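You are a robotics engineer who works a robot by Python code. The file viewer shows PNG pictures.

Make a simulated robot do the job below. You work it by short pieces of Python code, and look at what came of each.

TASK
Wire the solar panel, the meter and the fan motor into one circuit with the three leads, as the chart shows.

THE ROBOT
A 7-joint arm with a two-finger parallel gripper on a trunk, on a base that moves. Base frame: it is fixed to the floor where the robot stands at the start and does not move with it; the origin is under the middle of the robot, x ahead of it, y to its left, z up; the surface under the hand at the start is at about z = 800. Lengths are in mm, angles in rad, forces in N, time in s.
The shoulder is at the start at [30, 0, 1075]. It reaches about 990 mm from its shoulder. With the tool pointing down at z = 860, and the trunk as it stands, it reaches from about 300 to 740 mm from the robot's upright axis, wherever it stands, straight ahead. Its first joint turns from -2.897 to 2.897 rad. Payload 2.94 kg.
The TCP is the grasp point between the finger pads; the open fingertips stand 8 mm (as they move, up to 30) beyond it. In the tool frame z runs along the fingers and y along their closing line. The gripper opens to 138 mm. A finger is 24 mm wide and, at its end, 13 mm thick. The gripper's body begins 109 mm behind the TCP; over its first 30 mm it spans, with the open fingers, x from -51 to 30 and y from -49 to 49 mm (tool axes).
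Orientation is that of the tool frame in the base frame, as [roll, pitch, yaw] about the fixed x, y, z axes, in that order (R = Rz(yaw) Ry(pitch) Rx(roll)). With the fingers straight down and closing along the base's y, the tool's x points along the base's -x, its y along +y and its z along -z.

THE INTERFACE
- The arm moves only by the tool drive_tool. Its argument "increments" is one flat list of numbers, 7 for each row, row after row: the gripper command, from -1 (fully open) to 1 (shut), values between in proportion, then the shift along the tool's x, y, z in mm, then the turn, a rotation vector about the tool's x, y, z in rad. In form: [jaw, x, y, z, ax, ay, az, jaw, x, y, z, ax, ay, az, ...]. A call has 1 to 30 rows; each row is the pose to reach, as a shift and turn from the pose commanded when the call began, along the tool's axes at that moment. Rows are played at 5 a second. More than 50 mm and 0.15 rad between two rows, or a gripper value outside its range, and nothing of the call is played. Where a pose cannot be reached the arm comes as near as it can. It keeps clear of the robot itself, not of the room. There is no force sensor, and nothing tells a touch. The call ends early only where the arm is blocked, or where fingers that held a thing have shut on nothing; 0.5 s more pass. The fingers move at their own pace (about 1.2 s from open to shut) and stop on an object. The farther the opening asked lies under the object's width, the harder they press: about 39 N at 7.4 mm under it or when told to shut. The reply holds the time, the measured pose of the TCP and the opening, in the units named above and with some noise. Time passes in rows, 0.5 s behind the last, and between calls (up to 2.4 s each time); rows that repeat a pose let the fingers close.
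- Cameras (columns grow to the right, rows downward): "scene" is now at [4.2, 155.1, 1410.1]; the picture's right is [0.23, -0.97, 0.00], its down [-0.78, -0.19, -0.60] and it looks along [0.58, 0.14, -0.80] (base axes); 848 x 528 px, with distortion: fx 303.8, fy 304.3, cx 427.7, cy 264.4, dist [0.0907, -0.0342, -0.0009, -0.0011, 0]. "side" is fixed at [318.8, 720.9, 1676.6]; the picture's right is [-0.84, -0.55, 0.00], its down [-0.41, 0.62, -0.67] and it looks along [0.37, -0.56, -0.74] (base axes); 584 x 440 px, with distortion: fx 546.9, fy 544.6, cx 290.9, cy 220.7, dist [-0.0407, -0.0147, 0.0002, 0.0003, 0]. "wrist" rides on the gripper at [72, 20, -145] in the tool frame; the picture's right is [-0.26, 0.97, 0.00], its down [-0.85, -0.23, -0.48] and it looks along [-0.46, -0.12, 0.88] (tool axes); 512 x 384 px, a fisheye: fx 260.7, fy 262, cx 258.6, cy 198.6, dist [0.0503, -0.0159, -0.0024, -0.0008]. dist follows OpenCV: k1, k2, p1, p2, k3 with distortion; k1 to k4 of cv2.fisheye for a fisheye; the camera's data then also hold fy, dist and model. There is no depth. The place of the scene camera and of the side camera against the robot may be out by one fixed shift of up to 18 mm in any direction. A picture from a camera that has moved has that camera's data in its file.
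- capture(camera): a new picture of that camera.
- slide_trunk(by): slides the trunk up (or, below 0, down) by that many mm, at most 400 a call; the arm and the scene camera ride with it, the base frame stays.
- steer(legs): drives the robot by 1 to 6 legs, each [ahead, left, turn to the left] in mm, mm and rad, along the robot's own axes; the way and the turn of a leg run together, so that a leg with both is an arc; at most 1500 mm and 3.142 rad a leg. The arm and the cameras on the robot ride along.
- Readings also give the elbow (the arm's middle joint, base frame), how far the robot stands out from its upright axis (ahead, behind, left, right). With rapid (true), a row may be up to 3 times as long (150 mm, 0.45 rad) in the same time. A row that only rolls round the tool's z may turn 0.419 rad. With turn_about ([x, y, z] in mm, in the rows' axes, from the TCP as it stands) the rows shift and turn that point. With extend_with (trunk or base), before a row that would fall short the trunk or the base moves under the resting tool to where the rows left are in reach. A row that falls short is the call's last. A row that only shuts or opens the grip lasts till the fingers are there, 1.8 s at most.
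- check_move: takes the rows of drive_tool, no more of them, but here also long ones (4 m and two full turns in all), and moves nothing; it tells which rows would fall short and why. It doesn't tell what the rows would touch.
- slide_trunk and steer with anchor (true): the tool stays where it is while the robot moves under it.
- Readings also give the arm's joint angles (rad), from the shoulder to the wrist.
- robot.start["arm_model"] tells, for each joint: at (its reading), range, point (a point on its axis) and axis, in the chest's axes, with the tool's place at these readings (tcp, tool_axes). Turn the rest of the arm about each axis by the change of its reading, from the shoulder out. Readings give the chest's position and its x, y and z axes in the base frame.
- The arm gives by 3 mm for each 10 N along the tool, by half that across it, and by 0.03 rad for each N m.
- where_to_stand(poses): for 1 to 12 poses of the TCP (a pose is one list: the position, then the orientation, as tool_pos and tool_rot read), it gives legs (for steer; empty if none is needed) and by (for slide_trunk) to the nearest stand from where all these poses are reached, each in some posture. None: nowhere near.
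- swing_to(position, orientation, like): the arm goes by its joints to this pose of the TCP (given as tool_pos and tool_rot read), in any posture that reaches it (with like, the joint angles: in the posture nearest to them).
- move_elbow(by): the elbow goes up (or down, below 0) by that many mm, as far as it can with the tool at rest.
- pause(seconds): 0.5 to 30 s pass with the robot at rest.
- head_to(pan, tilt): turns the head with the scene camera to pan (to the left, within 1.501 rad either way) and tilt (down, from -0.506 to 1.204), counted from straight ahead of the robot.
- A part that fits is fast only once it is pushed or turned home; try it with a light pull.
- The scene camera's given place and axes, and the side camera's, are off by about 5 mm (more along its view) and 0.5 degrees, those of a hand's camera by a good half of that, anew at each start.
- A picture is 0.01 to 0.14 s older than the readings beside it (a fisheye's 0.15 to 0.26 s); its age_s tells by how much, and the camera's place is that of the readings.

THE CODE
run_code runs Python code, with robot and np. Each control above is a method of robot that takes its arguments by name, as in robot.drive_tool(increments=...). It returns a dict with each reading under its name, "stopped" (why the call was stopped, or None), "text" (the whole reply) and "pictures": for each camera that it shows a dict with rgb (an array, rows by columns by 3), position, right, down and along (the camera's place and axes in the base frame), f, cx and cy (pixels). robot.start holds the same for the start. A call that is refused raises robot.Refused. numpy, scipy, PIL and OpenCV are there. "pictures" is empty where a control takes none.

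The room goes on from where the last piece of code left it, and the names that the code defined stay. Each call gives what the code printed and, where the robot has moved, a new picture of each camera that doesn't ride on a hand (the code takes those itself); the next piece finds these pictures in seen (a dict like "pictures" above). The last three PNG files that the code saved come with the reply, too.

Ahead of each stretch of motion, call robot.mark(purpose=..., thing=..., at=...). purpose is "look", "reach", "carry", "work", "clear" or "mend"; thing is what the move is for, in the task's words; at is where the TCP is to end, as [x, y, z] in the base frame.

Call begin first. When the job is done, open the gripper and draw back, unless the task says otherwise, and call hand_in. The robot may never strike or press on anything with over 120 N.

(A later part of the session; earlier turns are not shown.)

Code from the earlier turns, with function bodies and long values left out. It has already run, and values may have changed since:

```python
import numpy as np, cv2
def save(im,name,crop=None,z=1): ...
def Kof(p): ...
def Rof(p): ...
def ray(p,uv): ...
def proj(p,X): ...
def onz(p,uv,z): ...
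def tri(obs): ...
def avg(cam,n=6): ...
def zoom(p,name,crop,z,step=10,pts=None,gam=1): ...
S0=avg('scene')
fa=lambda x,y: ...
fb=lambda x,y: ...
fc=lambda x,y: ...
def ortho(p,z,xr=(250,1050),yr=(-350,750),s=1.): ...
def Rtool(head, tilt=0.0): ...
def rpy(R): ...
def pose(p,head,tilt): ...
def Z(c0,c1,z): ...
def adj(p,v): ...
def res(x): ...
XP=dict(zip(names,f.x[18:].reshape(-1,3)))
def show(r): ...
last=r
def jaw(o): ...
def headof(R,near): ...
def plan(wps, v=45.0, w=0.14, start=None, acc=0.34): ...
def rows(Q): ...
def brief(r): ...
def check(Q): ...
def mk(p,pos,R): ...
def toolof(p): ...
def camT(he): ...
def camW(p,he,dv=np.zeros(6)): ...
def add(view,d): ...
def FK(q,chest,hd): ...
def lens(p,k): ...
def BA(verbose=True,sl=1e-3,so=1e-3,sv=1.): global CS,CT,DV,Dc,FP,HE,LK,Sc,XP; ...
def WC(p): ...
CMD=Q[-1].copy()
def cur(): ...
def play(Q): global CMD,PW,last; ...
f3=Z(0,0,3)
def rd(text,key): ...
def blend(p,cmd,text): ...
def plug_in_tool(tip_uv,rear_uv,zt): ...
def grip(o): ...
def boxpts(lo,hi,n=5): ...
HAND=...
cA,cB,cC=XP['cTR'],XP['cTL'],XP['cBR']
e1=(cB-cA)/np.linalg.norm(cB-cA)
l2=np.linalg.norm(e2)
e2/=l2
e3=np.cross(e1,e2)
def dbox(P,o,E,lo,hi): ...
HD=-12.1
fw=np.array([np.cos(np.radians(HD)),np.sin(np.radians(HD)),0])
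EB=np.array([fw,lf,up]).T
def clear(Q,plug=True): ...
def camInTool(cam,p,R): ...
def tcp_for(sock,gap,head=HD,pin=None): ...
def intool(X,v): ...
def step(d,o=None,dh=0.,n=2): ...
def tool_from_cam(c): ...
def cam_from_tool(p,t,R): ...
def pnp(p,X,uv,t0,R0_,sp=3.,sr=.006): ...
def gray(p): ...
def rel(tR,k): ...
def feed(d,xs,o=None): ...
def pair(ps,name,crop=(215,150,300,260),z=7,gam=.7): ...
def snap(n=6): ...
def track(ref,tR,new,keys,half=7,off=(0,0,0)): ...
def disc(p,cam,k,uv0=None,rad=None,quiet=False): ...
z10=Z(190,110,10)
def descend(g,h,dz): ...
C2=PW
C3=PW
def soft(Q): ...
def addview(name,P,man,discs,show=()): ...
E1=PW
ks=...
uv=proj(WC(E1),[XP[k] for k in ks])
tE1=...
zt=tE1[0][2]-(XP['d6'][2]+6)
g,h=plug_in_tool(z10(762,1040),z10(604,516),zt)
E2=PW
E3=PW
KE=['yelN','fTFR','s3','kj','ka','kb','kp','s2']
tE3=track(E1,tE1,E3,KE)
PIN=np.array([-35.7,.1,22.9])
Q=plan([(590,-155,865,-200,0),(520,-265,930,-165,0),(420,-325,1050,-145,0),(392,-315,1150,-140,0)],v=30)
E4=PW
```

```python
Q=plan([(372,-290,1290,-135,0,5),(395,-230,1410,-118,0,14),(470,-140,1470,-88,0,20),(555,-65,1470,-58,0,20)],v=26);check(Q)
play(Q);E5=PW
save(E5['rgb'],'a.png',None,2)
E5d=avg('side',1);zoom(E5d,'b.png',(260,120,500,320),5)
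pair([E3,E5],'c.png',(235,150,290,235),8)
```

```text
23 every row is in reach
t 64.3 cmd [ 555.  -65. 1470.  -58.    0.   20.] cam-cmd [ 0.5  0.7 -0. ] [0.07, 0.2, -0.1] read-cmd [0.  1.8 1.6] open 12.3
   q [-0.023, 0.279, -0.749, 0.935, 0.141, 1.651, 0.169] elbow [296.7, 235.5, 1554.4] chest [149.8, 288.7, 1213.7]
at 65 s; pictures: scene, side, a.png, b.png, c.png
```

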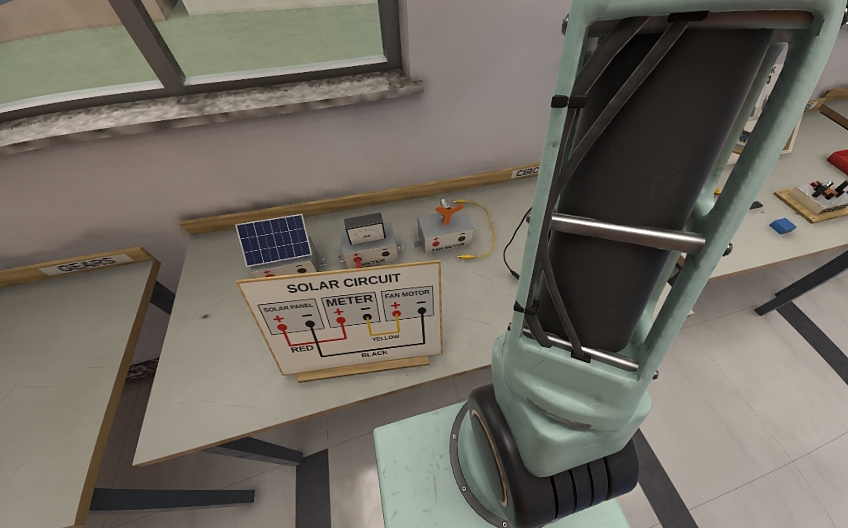

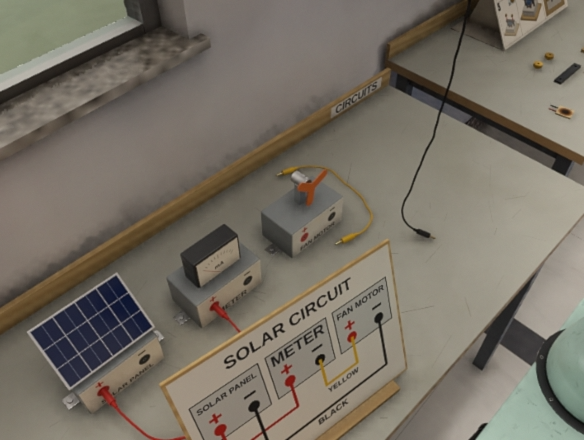

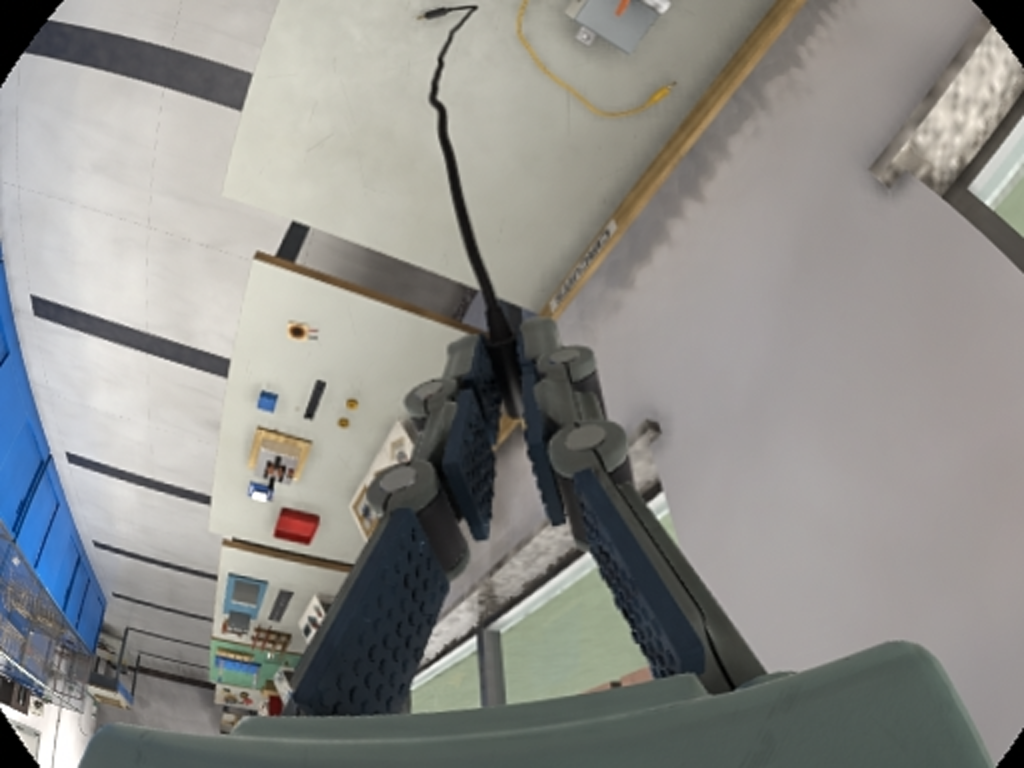

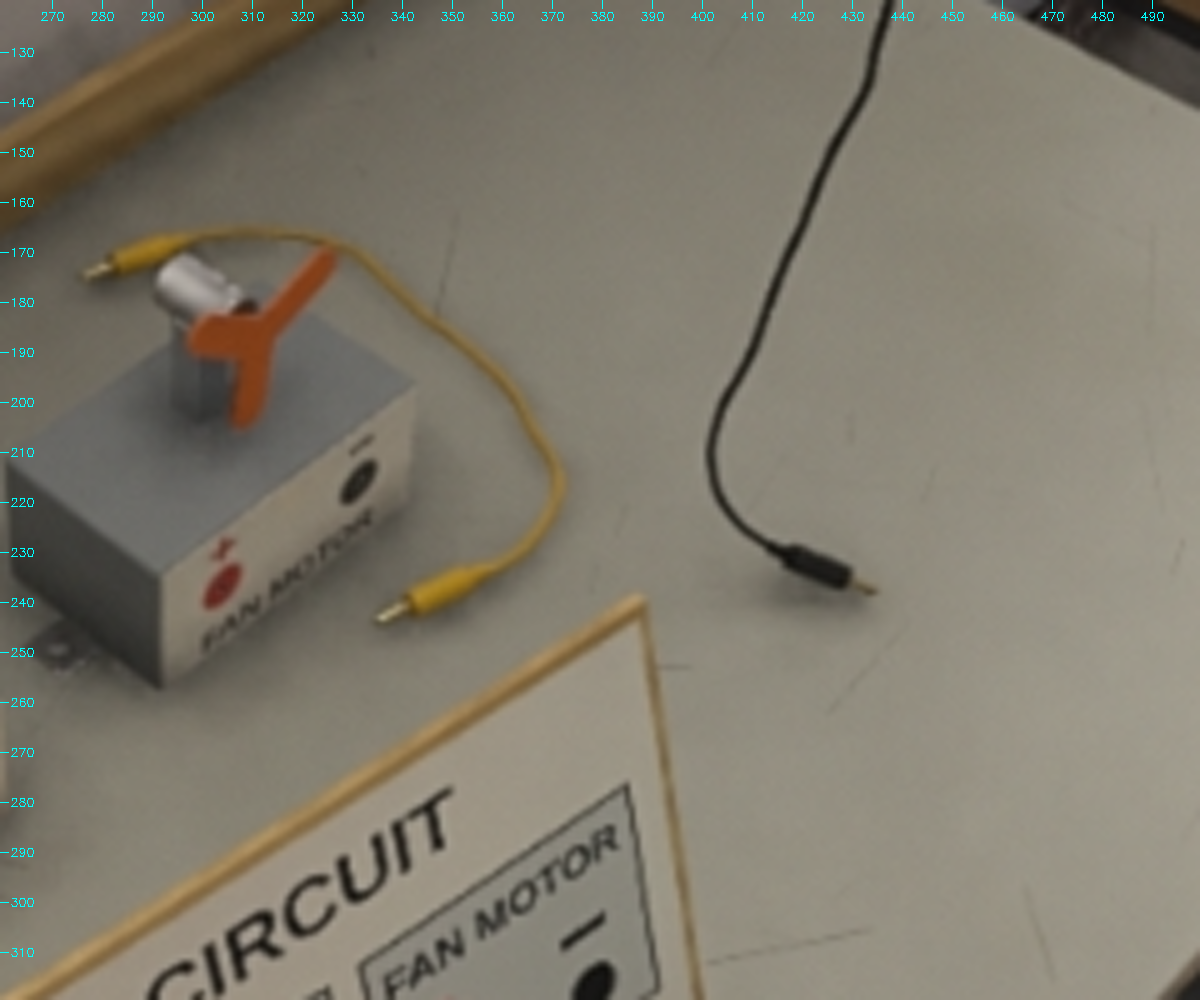

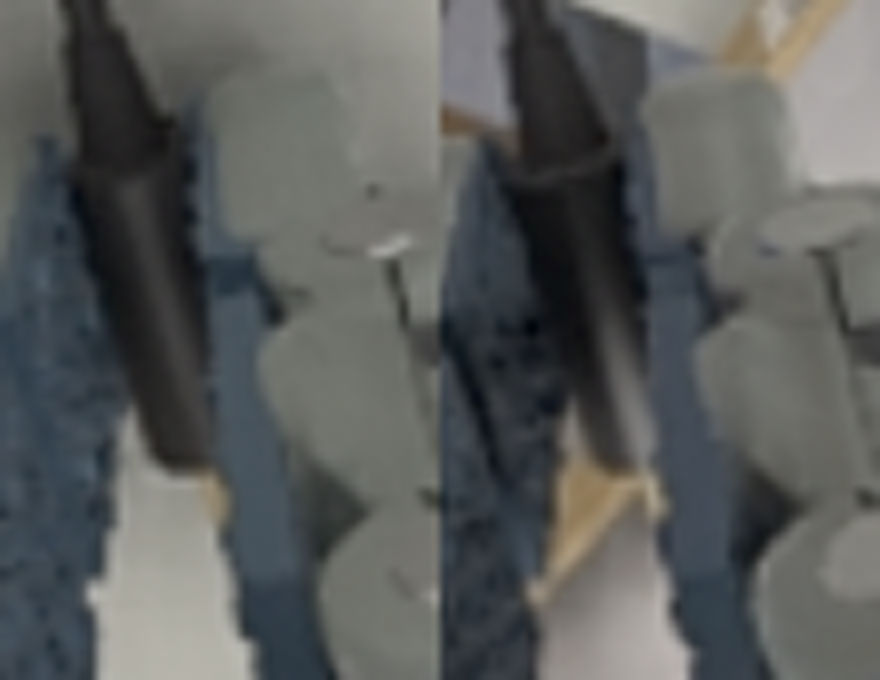

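```python
t=tcp_for(XP['sol-'],8)+[.5,0,2.3];print(t)
Q=soft(plan([(625,50,1400,-30,0,12),(705,240,1250,-12,0,2),(728,380,1060,-12,0),(728,460,915,-12,0),(*t,HD,0)],v=38));clear(Q);check(Q)
play(Q);E6=PW;E6['text']=last['text']
def guess(P,ks):
    uv=proj(WC(blend(P,P['cmd'],P['text'])),[XP[k] for k in ks]);print({k:((u+.5)*3).round().astype(int).tolist() for k,u in zip(ks,uv) if 0<u[0]<512 and 0<u[1]<384})
KA=['sol+','sol-','met+','met-','fan+','fan-','plusS','minusS','sTFR','pBR','pBL','g0','g2','g3','spot','tX','tA','tB','d1','d2','d3','d4','d5','d6','d7','mbTFR','mbTBL','fTFL','fTFR','fBFL','fTBL']
guess(E6,KA)
zoom(E6,'a.png',(0,0,512,384),3,20)
pair([E3,E6],'b.png',(235,150,290,255),9)
```

```text
[729.3 492.4 863.6]
clear {'chart': 24, 'fan': 230, 'met': 57, 'sol': 0}
27 every row is in reach
t 70.6 cmd [729.3 492.4 863.6 -12.1   0.    0. ] cam-cmd [-0.8 -0.6  0.6] [-0.04, -0.12, -0.18] read-cmd [-0.5  0.5  0.5] open 12.3
   q [-0.747, 1.051, -0.274, 1.367, 0.344, 0.77, 0.361] elbow [467.9, 441.9, 1367.6] chest [149.6, 288.8, 1213.7] 
{'sol+': [1116, 623], 'sol-': [810, 695], 'met+': [335, 789], 'met-': [180, 814], 'fan+': [9, 838], 'plusS': [1151, 672], 'minusS': [814, 753], 'sTFR': [675, 817], 'pBR': [658, 882], 'pBL': [1339, 723], 'g0': [675, 895], 'g2': [1017, 826], 'g3': [1184, 782], 'spot': [1491, 297], 'tX': [1451, 392], 'tA': [1412, 324], 'tB': [1482, 451], 'd1': [863, 399], 'd2': [894, 409], 'd3': [1285, 577], 'd4': [1327, 573], 'd5': [620, 526], 'd6': [172, 476], 'd7': [187, 541], 'mbTFR': [90, 884], 'mbTBL': [527, 1035], 'fBFL': [83, 783], 'fTBL': [122, 1018]}
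at 71 s; pictures: scene, side, a.png, b.png
```

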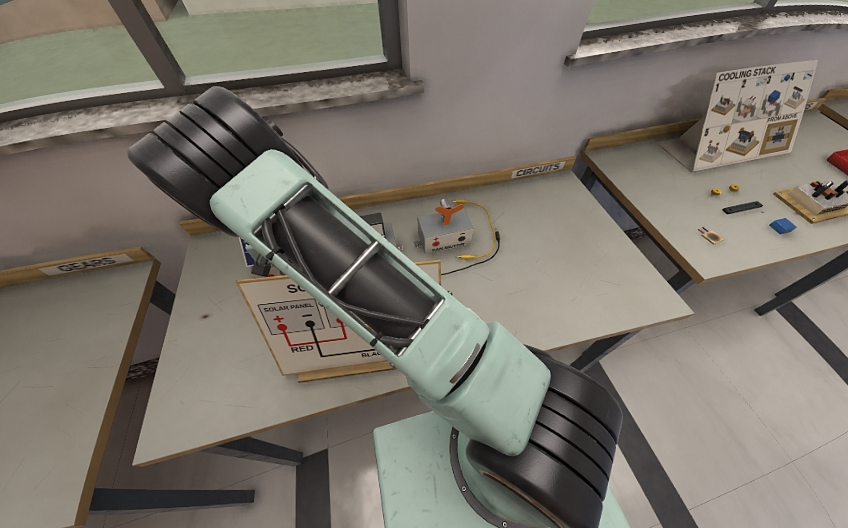

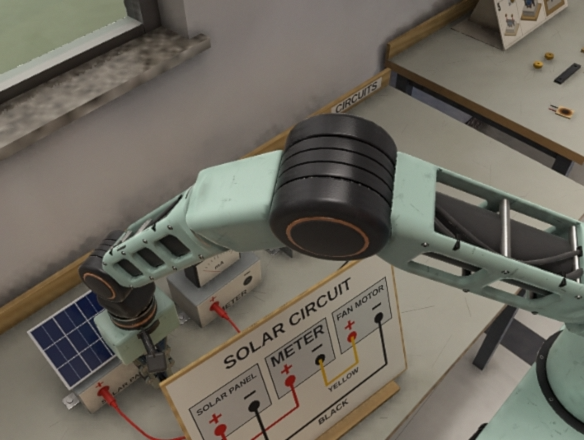

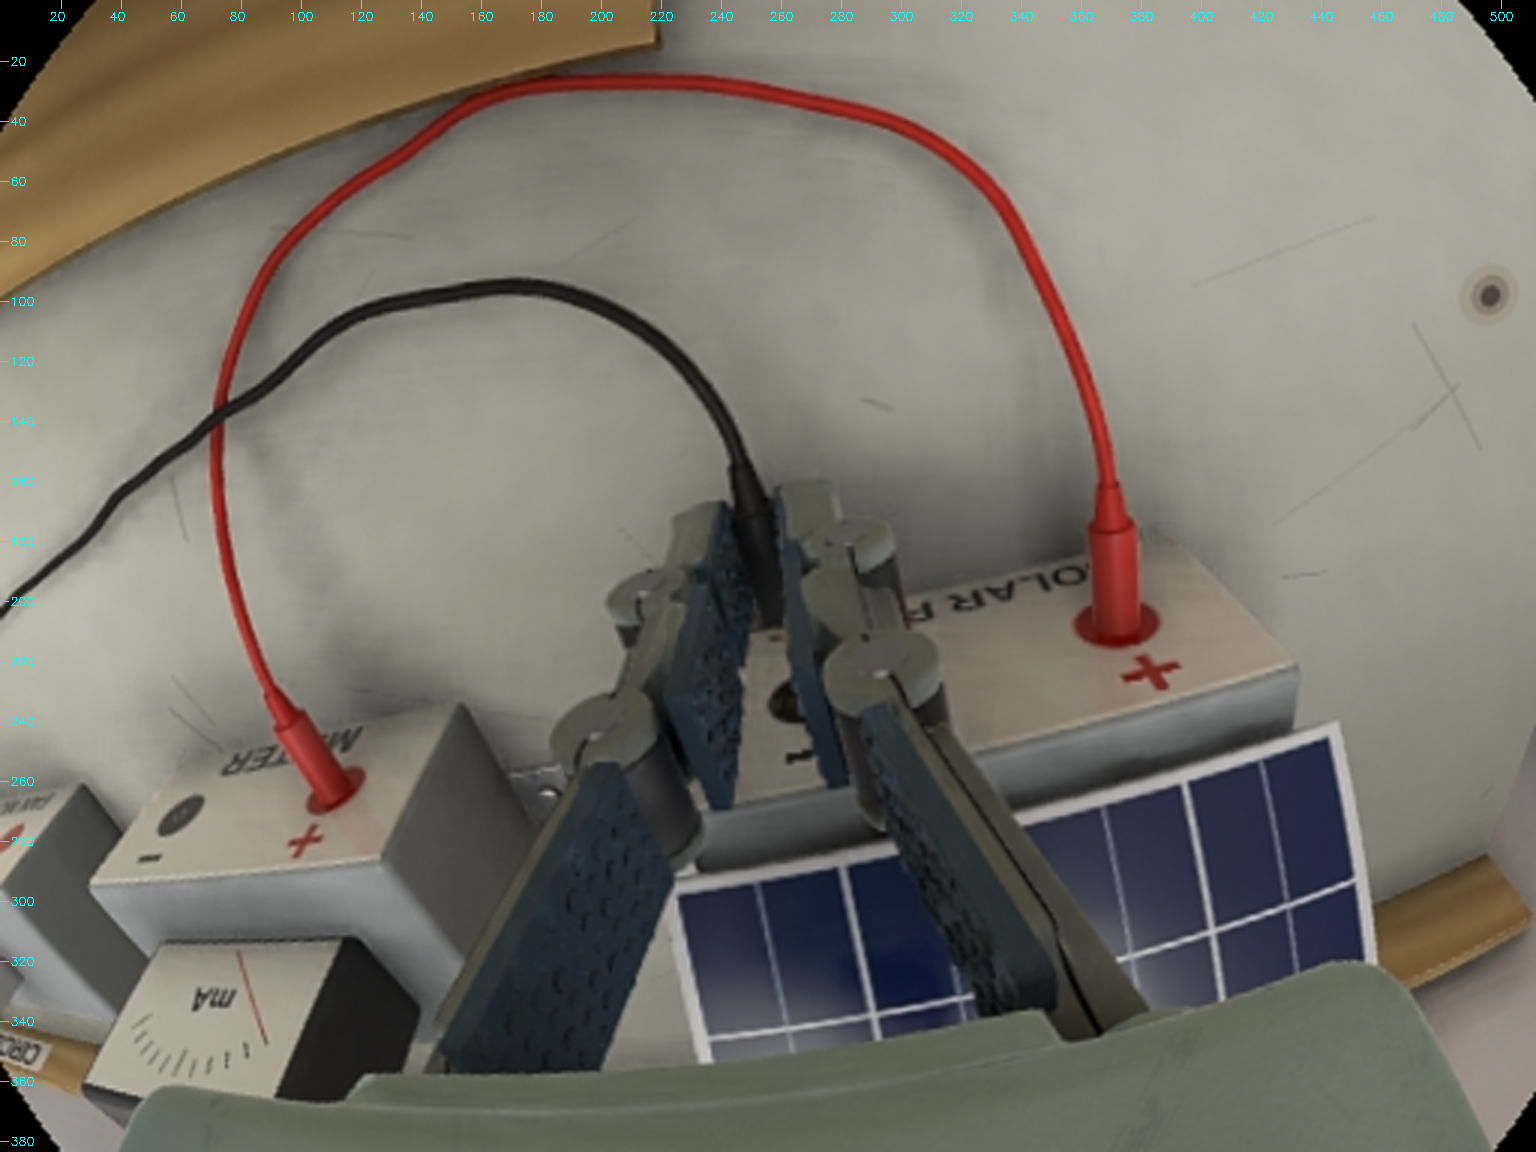

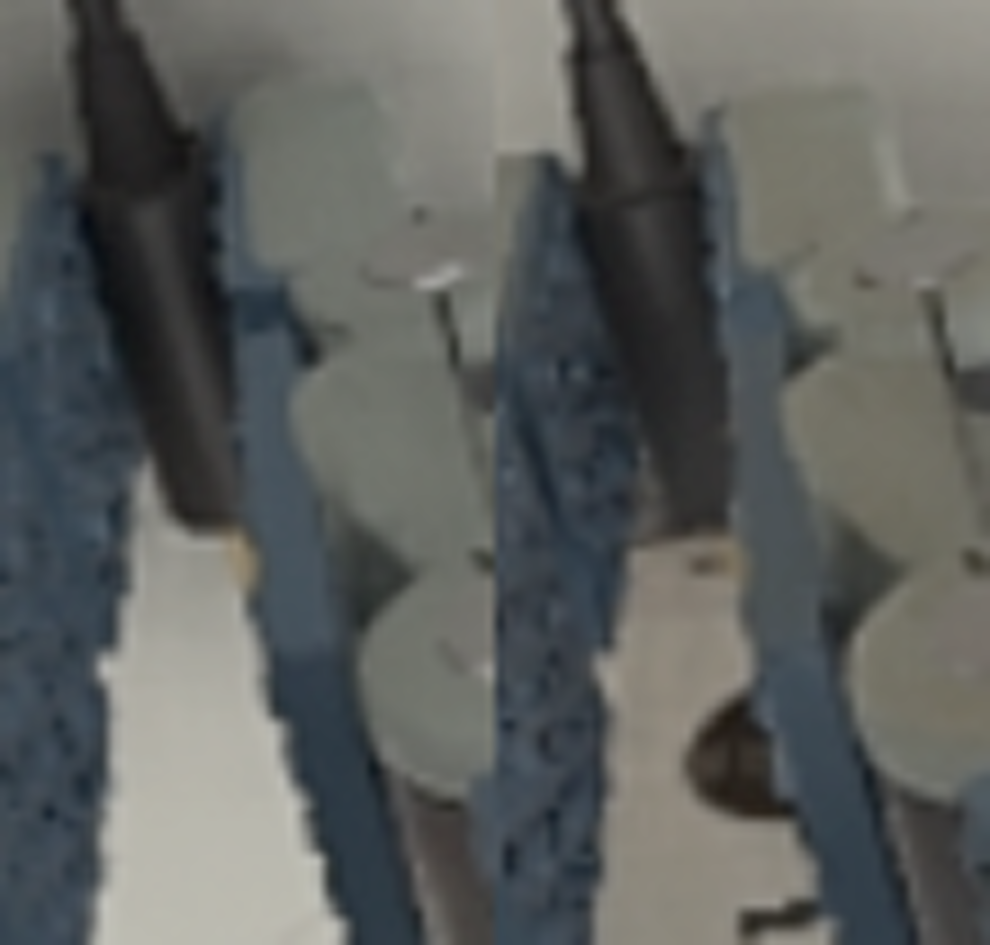

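```python
o=(XP['sol+']+XP['sol-'])/2
print([((q[:3]+Rtool(q[3],q[5])@PIN-o)@EB).round(0).tolist() for q in Q[-7:]])
tE6=addview('E6',E6,{'met-':(181,816),'plusS':(1151,672),'sTFL':(1299,665),'pBL':(1339,722),'g0':(677,896),'g3':(1185,782),'spot':(1490,296),'tX':(1452,391),'tA':(1412,322),'tB':(1482,450),'d1':(862,399),'d2':(894,409),'d3':(1282,577),'d4':(1327,573),'d5':(621,526),'d6':(172,477),'d7':(188,543),'mbTFR':(90,886),'fBFL':(83,784)},['met-'],['sol+','sol-'])
print(disc(E6,CS['E6'],'sol-',rad=11.07),proj(CS['E6'],XP['sol-']));print(disc(E6,CS['E6'],'sol+',rad=11.07),proj(CS['E6'],XP['sol+']))
d=rel(tE6,'sol-')
```

```text
[[7.0, -112.0, 129.0], [3.0, -95.0, 97.0], [-1.0, -78.0, 65.0], [-4.0, -60.0, 33.0], [-6.0, -47.0, 13.0], [-7.0, -41.0, 3.0], [-7.0, -40.0, 2.0]]
 disc met- n 48 r 11.07 rms 0.05 off [-0.  -0.6 -0.3]
res {'fBFL': 0.1, 'met-': 0.1, 'pBL': 0.0, 'plusS': 0.1, 'sTFL': 0.1, 'g3': 0.1, 'g0': 0.2, 'spot': 0.0, 'tA': 0.2, 'tB': 0.2, 'tX': 0.2, 'd1': 0.2, 'd2': 0.0, 'd3': 0.6, 'd4': 0.2, 'd5': 0.3, 'd6': 0.1, 'd7': 0.3, 'mbTFR': 0.2}
HE [-2.44, 1.37, 8.34] vis-cmd [-0.5 -0.1  0.1] table 798.4
sol+ [788.3 561.6 838.7]
sol- [771.6 483.3 838.5]
 disc sol- n 15 r 11.07 rms 0.08 off [-0.   0.   0.1]
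[270.  231.4] [270.  231.4]
 disc sol+ n 32 r 11.08 rms 0.07 off [ 0.   0.  -0.2]
[371.8 207. ] [371.8 207.1]
sol- - pin (tool axes) [-8.   0.3  2.5] axis [-1.0, 0.003, 0.002]
at 71 s; pictures: none, as the robot has not moved
```

```python
robot.mark(purpose='work',thing='black lead into solar panel -',at=list(tcp_for(XP['sol-'],-18)))
KS2=['met-','plusS','sTFL','pBL','g3','spot','tX','tA','tB','d1','d2','d7','mbTFR','fBFL']
play(feed([0,.1,1.3],[4,4.5]));E7=PW
tE7=track(E6,tE6,E7,KS2);d=rel(tE7,'sol-')
```

```text
t 71.2 cmd [733.7 491.5 862.3 -12.1   0.    0. ] cam-cmd [ 0.8 -0.2 -0.1] [-0.05, -0.07, -0.06] read-cmd [ 0.1 -0.7  0.3] open 12.3
   q [-0.738, 1.063, -0.274, 1.346, 0.344, 0.778, 0.36] elbow [469.0, 440.3, 1356.9] chest [149.5, 288.7, 1213.7] 
track {'met-': 0.1, 'plusS': 0.0, 'sTFL': 0.1, 'pBL': 0.1, 'g3': 0.0, 'spot': 0.1, 'tX': 0.1, 'tA': 0.2, 'tB': 0.3, 'd1': 0.2, 'd2': 0.3, 'd7': 0.1, 'mbTFR': 0.0, 'fBFL': 0.1} dev(tool) [ 0.8 -0.3  1.8] [-0.01, -0.02, 0.0] vis-cmd [-1.4 -0.2 -1.6]
sol- - pin (tool axes) [-4.3  0.4 -0.5] axis [-1.0, 0.003, 0.002]
at 71 s; pictures: scene, side
```

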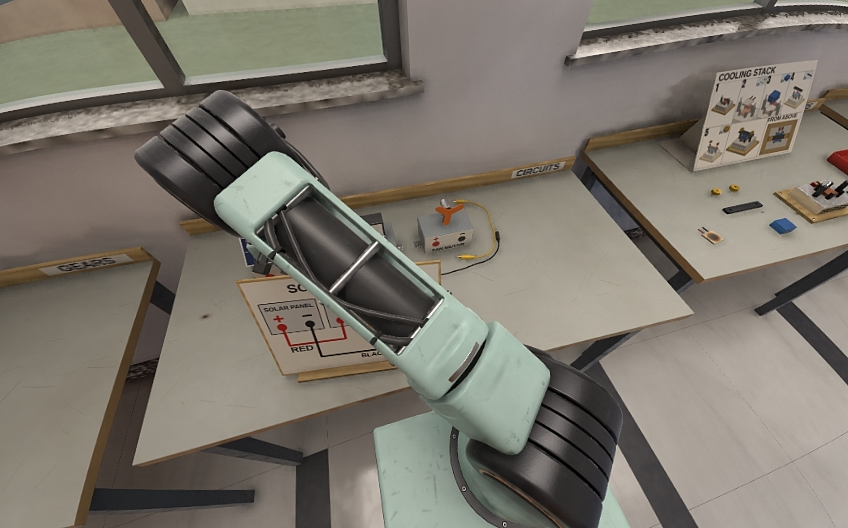

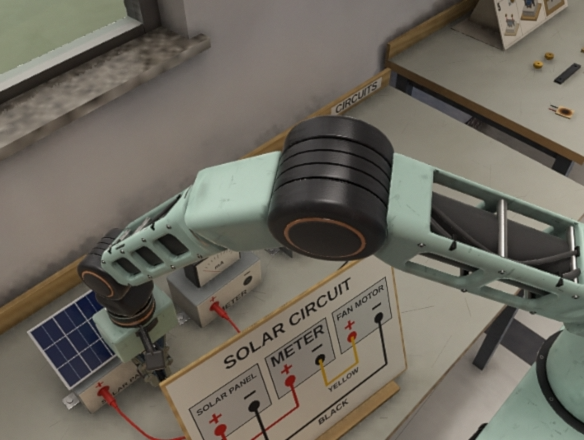

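```python
def insert(k,P,tR,keys,gap,dy,dz):
    n=int(np.ceil((gap+9)/3.6));xs=list(np.linspace(0,gap+9,n+1)[1:])+[gap+10];xs[0]=min(xs[0],max(1,gap-2))
    play(feed([0,dy,dz],xs));P1=PW;t1=track(P,tR,P1,keys,off=(3,0,0));d=rel(t1,k)
    if d[0]<5: print('NOT ENTERED');return [P1],t1
    play(feed([0,0,0],[4.5,9,13,15.8,16.4]));P2=PW;t2=track(P1,t1,P2,keys,off=(5,0,0));d=rel(t2,k)
    if d[0]+.68*d[2]<17.5: print('NOT HOME');return [P1,P2],t2
    back=26.4-d[0]+1.5
    play(feed([0,0,0.],[-back*.5,-back*.9,-back]));P3=PW;t3=track(P2,t2,P3,keys,off=(-back,0,0));d=rel(t3,k)
    return [P1,P2,P3],t3
PE,tE8=insert('sol-',E7,tE7,KS2,3.7,.2,-.7)
pair(PE,'a.png',(235,150,290,255),9,.55)
```

```text
t 72.4 cmd [747.1 488.8 863.  -12.1   0.    0. ] cam-cmd [-0.7 -1.   1.7] [0.08, 0.16, -0.03] read-cmd [-0.8 -0.4  1. ] open 12.3
   q [-0.721, 1.089, -0.276, 1.281, 0.339, 0.817, 0.36] elbow [476.2, 438.1, 1350.8] chest [149.4, 288.8, 1213.7] 
track {'met-': 0.1, 'plusS': 0.1, 'sTFL': 0.2, 'pBL': 0.0, 'g3': 0.1, 'spot': 0.0, 'tX': 0.1, 'tA': 0.1, 'tB': 0.2, 'd1': 0.0, 'd2': 0.0, 'd7': 0.3, 'mbTFR': 0.1, 'fBFL': 0.1} dev(tool) [ 2.2  0.3 -0.9] [-0.05, 0.11, 0.02] vis-cmd [-3.4  0.5 -0.6]
sol- - pin (tool axes) [ 7.2 -0.1  1. ] axis [-1.0, 0.003, 0.0]
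t 73.5 cmd [763.2 485.4 863.  -12.1   0.    0. ] cam-cmd [-8.5  1.7  0.2] [0.1, 0.54, -0.15] read-cmd [-8.3  1.5  0.2] open 12.3
   q [-0.705, 1.119, -0.276, 1.222, 0.335, 0.859, 0.361] elbow [480.9, 435.1, 1344.2] chest [148.3, 287.9, 1214.3] 
track {'met-': 0.1, 'plusS': 0.1, 'sTFL': 0.1, 'pBL': 0.1, 'g3': 0.1, 'spot': 0.1, 'tX': 0.1, 'tA': 0.1, 'tB': 0.2, 'd1': 0.3, 'd2': 0.1, 'd7': 0.3, 'mbTFR': 0.1, 'fBFL': 0.1} dev(tool) [ 6.  -0.1 -0.2] [0.03, 0.3, -0.02] vis-cmd [-9.3  1.6 -0.4]
sol- - pin (tool axes) [17.4  0.1  1.2] axis [-1.0, 0.003, -0.005]
t 74.2 cmd [752.9 487.6 863.  -12.1   0.    0. ] cam-cmd [ 1.1 -0.4 -0.2] [-0.04, -0.31, -0.22] read-cmd [ 1.6 -0.7 -0.3] open 12.3
   q [-0.712, 1.101, -0.276, 1.255, 0.335, 0.826, 0.361] elbow [475.0, 437.9, 1347.3] chest [149.5, 288.5, 1214.4] 
track {'met-': 0.0, 'plusS': 0.0, 'sTFL': 0.2, 'pBL': 0.1, 'g3': 0.0, 'spot': 0.0, 'tX': 0.1, 'tA': 0.1, 'tB': 0.1, 'd1': 0.1, 'd2': 0.1, 'd7': 0.2, 'mbTFR': 0.1, 'fBFL': 0.0} dev(tool) [-10.2  -0.1   0.2] [-0.1, -0.43, 0.01] vis-cmd [ 0.6 -0.6 -0.6]
sol- - pin (tool axes) [17.4  0.1  1.1] axis [-1.0, 0.003, 0.003]
at 74 s; pictures: scene, side, a.png
```

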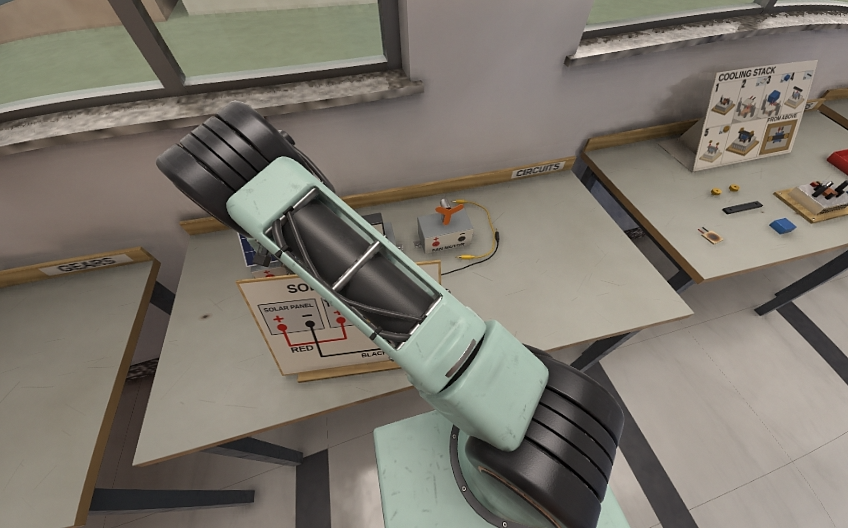

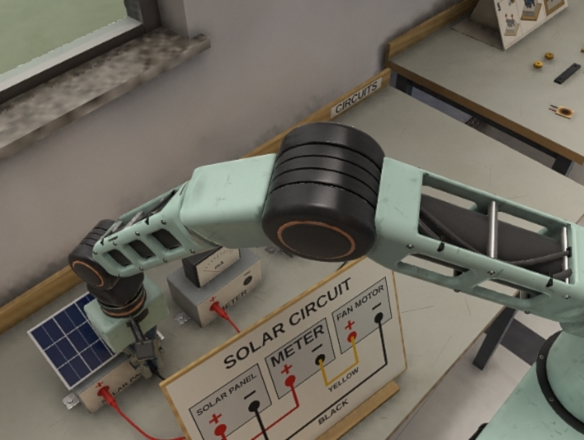

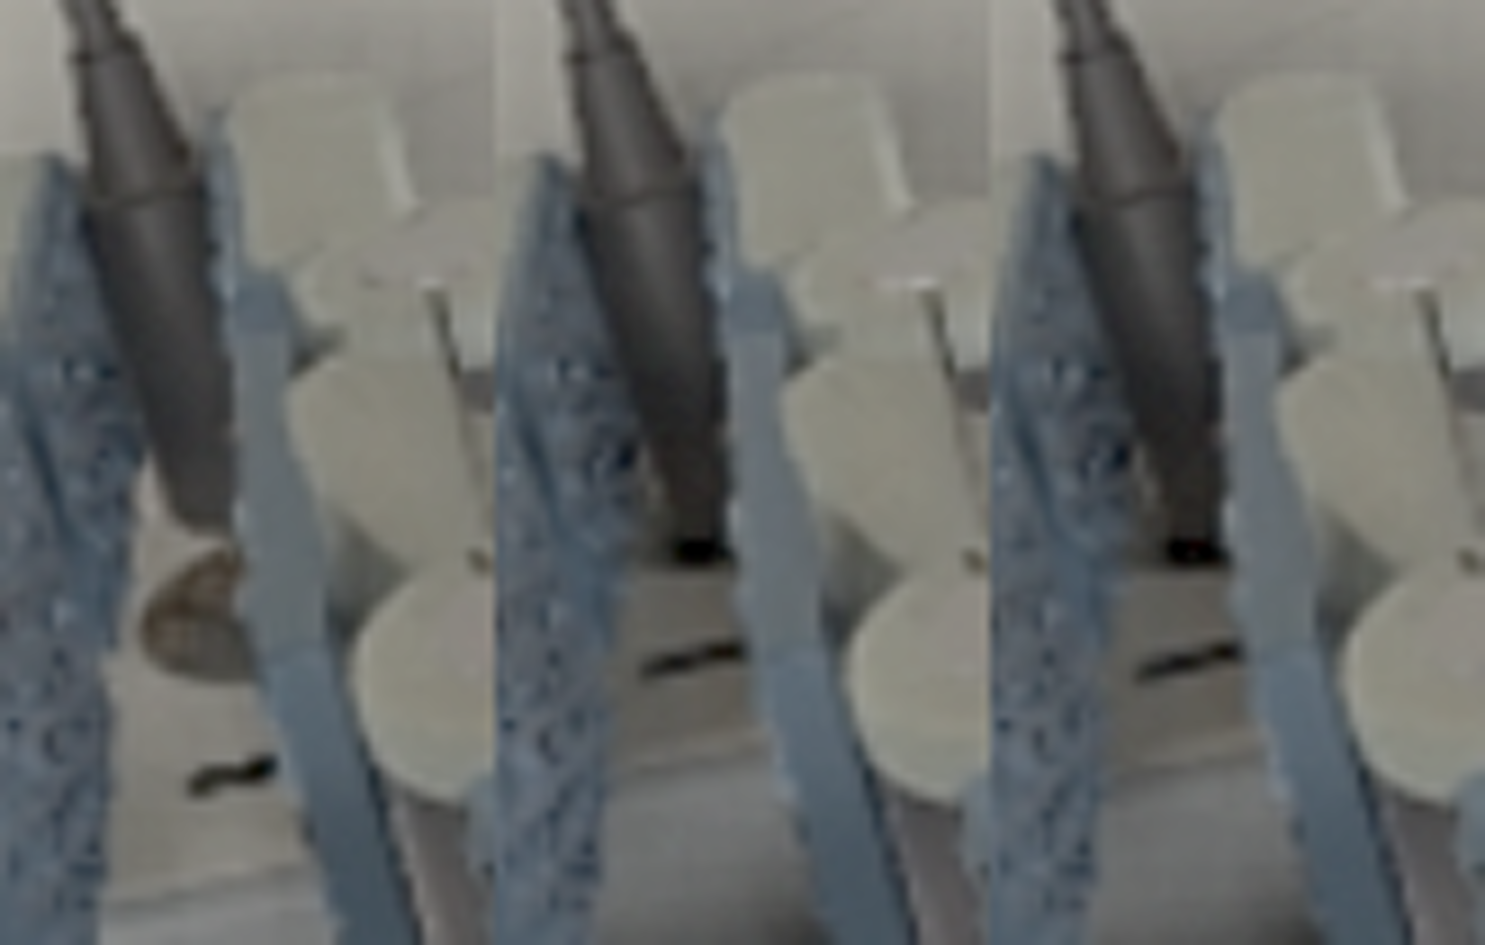

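```python
Sn=avg('scene',10)
def scene_cal(p):
    dR=Rof(S0).T@Rof(Sc);dp=Rof(S0).T@(Sc['position']-S0['position']);c=mk(p,p['position']+Rof(p)@dp,Rof(p)@dR);return c
cs_=scene_cal(Sn)
zoom(Sn,'a.png',(405,185,525,295),11,pts=proj(cs_,[XP['fan+'],XP['fan-'],XP['yelN']]))
save(ortho(cs_,803,(480,900),(-200,220),.4),'b.png')
```

```text
at 74 s; pictures: a.png, b.png
```

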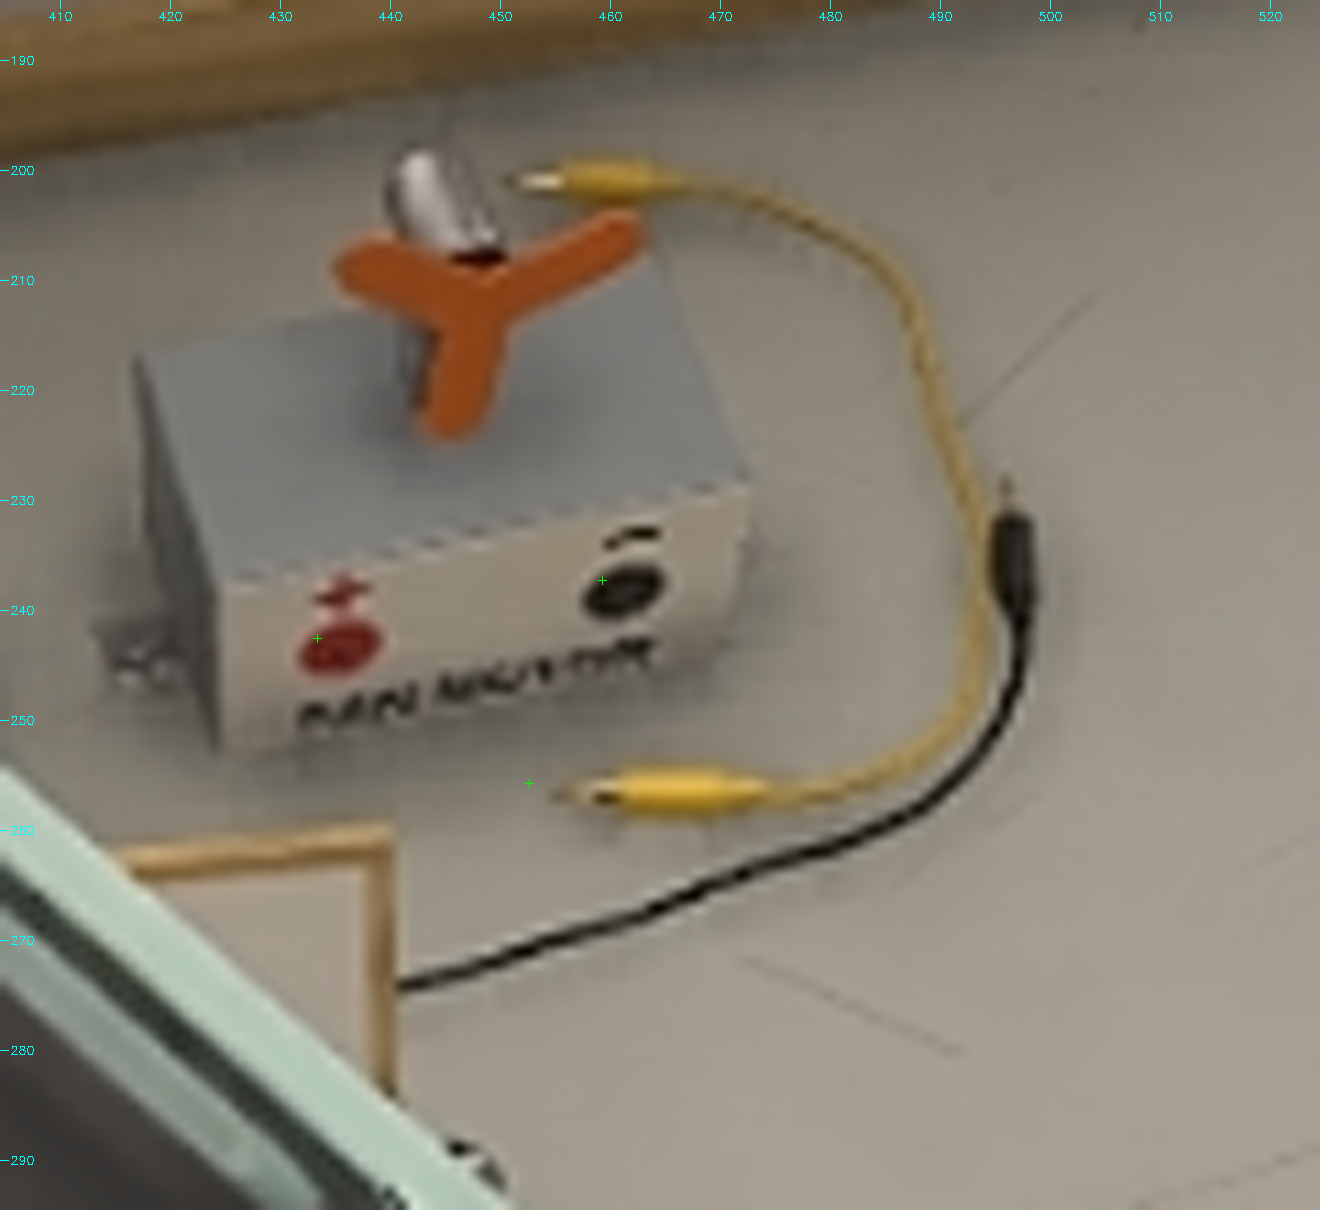

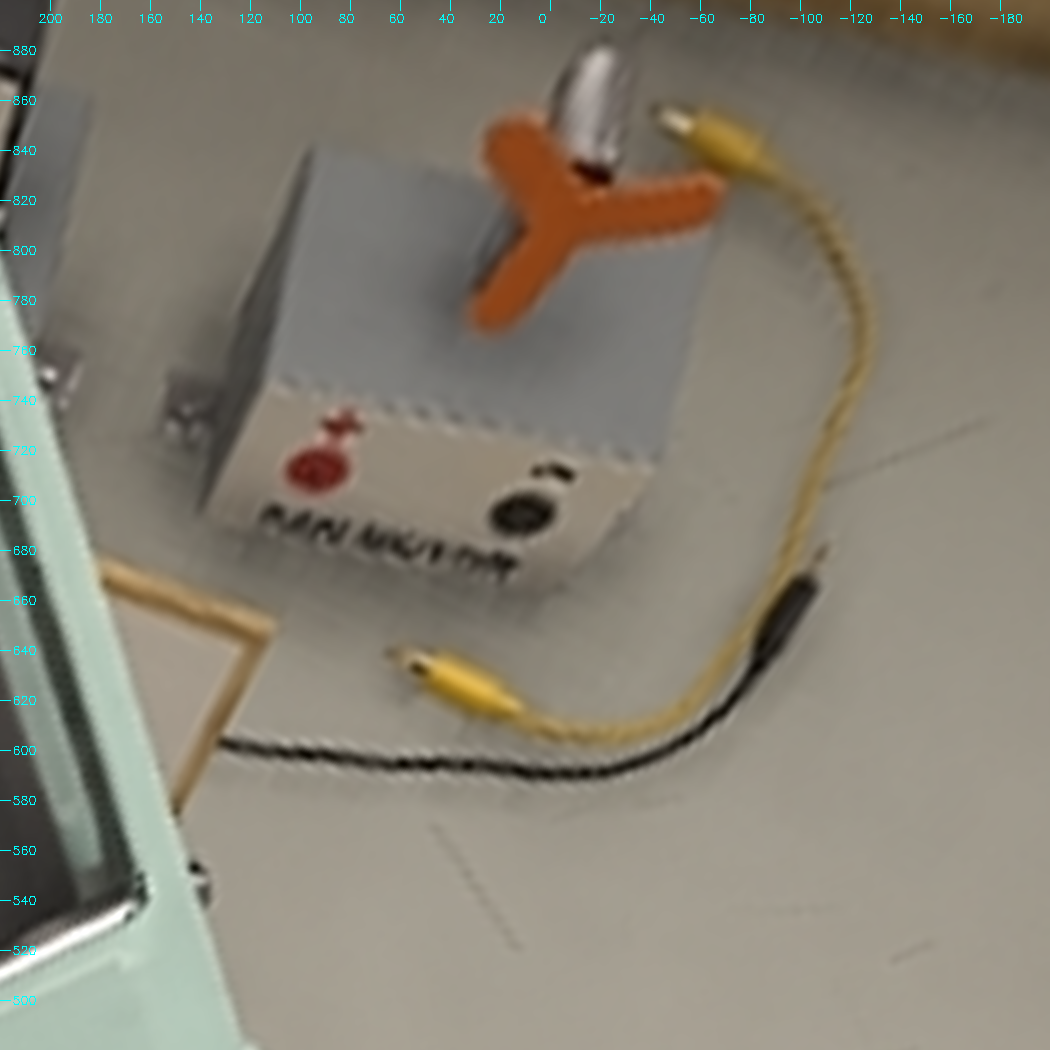

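```python
def clear(Q,plug=True):
    out={}
    Qd=np.vstack([Q,(Q[1:]+Q[:-1])/2]) if len(Q)>1 else Q
    for q in Qd:
        w=max(q[4],12)/2
        H=np.vstack([boxpts((-14,-w-23.5,-60),(14,w+23.5,8),7),boxpts((-12,-w-13,8),(12,w+13,29)),HAND[250:]])
        if plug: H=np.vstack([H,[PIN]])
        P=q[:3]+H@Rtool(q[3],q[5]).T
        d={'chart':dbox(P,cA,np.array([e1,e2,e3]).T,(0,0,-4),(np.linalg.norm(cB-cA),l2,4))}
        for k,ex in dict(fan=((18,-45,30),(75,45,135)),met=((24,-47,30),(70,47,102)),sol=((10,-82,36),(95,82,45))).items():
            o=(XP[k+'+']+XP[k+'-'])/2;d[k]=min(dbox(P,o,EB,(0,-75,-40),(90,75,35)),dbox(P,o,EB,*ex))
        for k in d: out[k]=min(out.get(k,1e9),round(d[k]))
    print('clear',out);return min(out.values())
tp=onz(CS['E1'],f3(285,809),804.4);rr=onz(CS['E1'],f3(376,786),804.4);print(tp,rr)
z11=Z(405,185,11);sh=np.array(z11(341,647))-proj(cs_,XP['fan+'])
tp=onz(cs_,z11(550,795)-sh,804.4);rr=onz(cs_,z11(728,794)-sh,804.4);dd=(tp-rr)/np.linalg.norm(tp-rr);hy=np.degrees(np.arctan2(dd[1],dd[0]));gy=tp-dd*37.5;print(tp,rr,hy,gy,(gy-XP['fan-'])@fw)
q=CMD.copy();q[4]=30
Q=soft(plan([(747,487,895,-12,30),(700,350,925,5,26),(645,170,920,40,22),(gy[0]-3,gy[1]+14,872,hy-3,22),(gy[0]-2,gy[1],851,hy,22)],v=40,start=q));c_=clear(Q,False);check(Q)
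clear(np.array([[gy[0]-1,gy[1],828,hy,22,0]]),False)
```

```text
[645.7  69.8 804.4] [625.3  27.3 804.4]
[645.1  70.7 804.4] [623.5  27.2 804.4] 63.66455602261884 [628.5  37.1 804.4] -46.89434937728289
clear {'chart': 34, 'fan': 12, 'met': 29, 'sol': 7}
17 every row is in reach
clear {'chart': 162, 'fan': 11, 'met': 174, 'sol': 381}
at 74 s; pictures: scene, side
```

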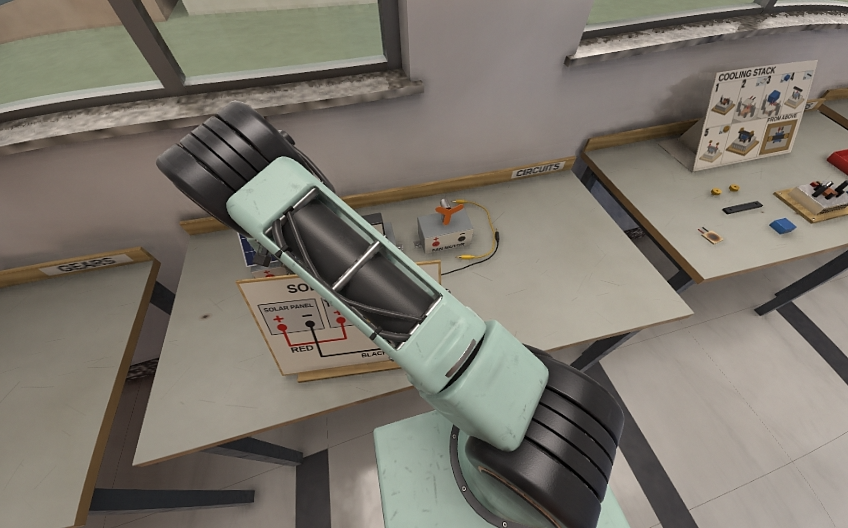

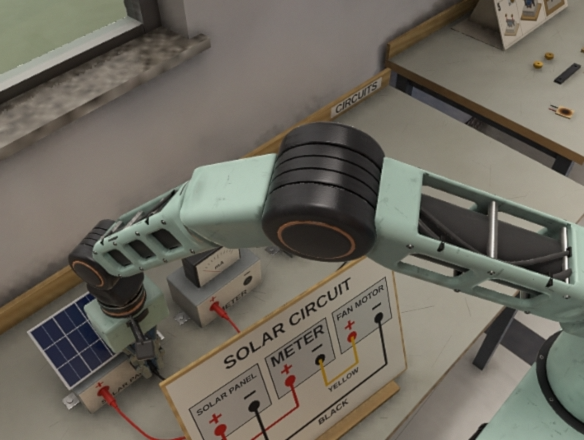

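```python
def soft(Q):
    L=Q[-1];v=Q[-2]-L;v[4]=0
    return np.vstack([Q[:-1],L+.2*v,L+.04*v,L])
Q=soft(plan([(747,487,895,-12,30),(700,350,925,5,26),(645,170,920,40,23),(gy[0]-3,gy[1]+14,872,hy-3,23),(gy[0]-1,gy[1],851,hy,23)],v=40,start=q))
robot.mark(purpose='clear',thing='black lead',at=[747,487,895])
grip(30)
robot.mark(purpose='reach',thing='yellow lead',at=[628,37,828])
play(Q);F1=PW;F1['text']=last['text']
guess(F1,KA+['s2','s3','s4','s5','kt','ku','ki','kj','kg','kh','s1'])
zoom(F1,'a.png',(0,0,512,384),3,20)
zoom(F1,'b.png',(190,110,330,230),10)
```

```text
t 75.0 cmd [752.9 487.6 863.  -12.1  30.    0. ] cam-cmd [-0.3 -1.  -0.6] [0.12, 0.11, -0.17] read-cmd [-1.9  1.8 -0.9] open 29.2
   q [-0.71, 1.103, -0.272, 1.253, 0.337, 0.831, 0.36] elbow [479.9, 434.6, 1348.3] chest [149.2, 288.7, 1214.4] 
t 78.8 cmd [627.5  37.1 851.   63.7  23.    0. ] cam-cmd [ 1.1 -1.  -0.3] [0.17, -0.03, -0.24] read-cmd [-0.2 -1.1 -0.3] open 23.2
   q [0.347, 0.911, 0.072, 1.702, -0.105, 0.532, -1.529] elbow [440.7, 123.8, 1406.8] chest [149.2, 288.7, 1213.9] 
{'met+': [1010, 1141], 'met-': [954, 1085], 'fan+': [770, 885], 'fan-': [599, 679], 'd1': [1158, 1133], 'd2': [1153, 1139], 'd5': [1113, 1109], 'd6': [1179, 965], 'd7': [1131, 977], 'mbTFR': [931, 1134], 'fTFL': [829, 1045], 'fTFR': [462, 661], 'fBFL': [817, 860], 'fTBL': [587, 1098], 's2': [1175, 29], 's4': [1021, 180], 's5': [940, 416], 'kt': [634, 134], 'ku': [703, 181], 's1': [1449, 211]}
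at 79 s; pictures: scene, side, a.png, b.png
```

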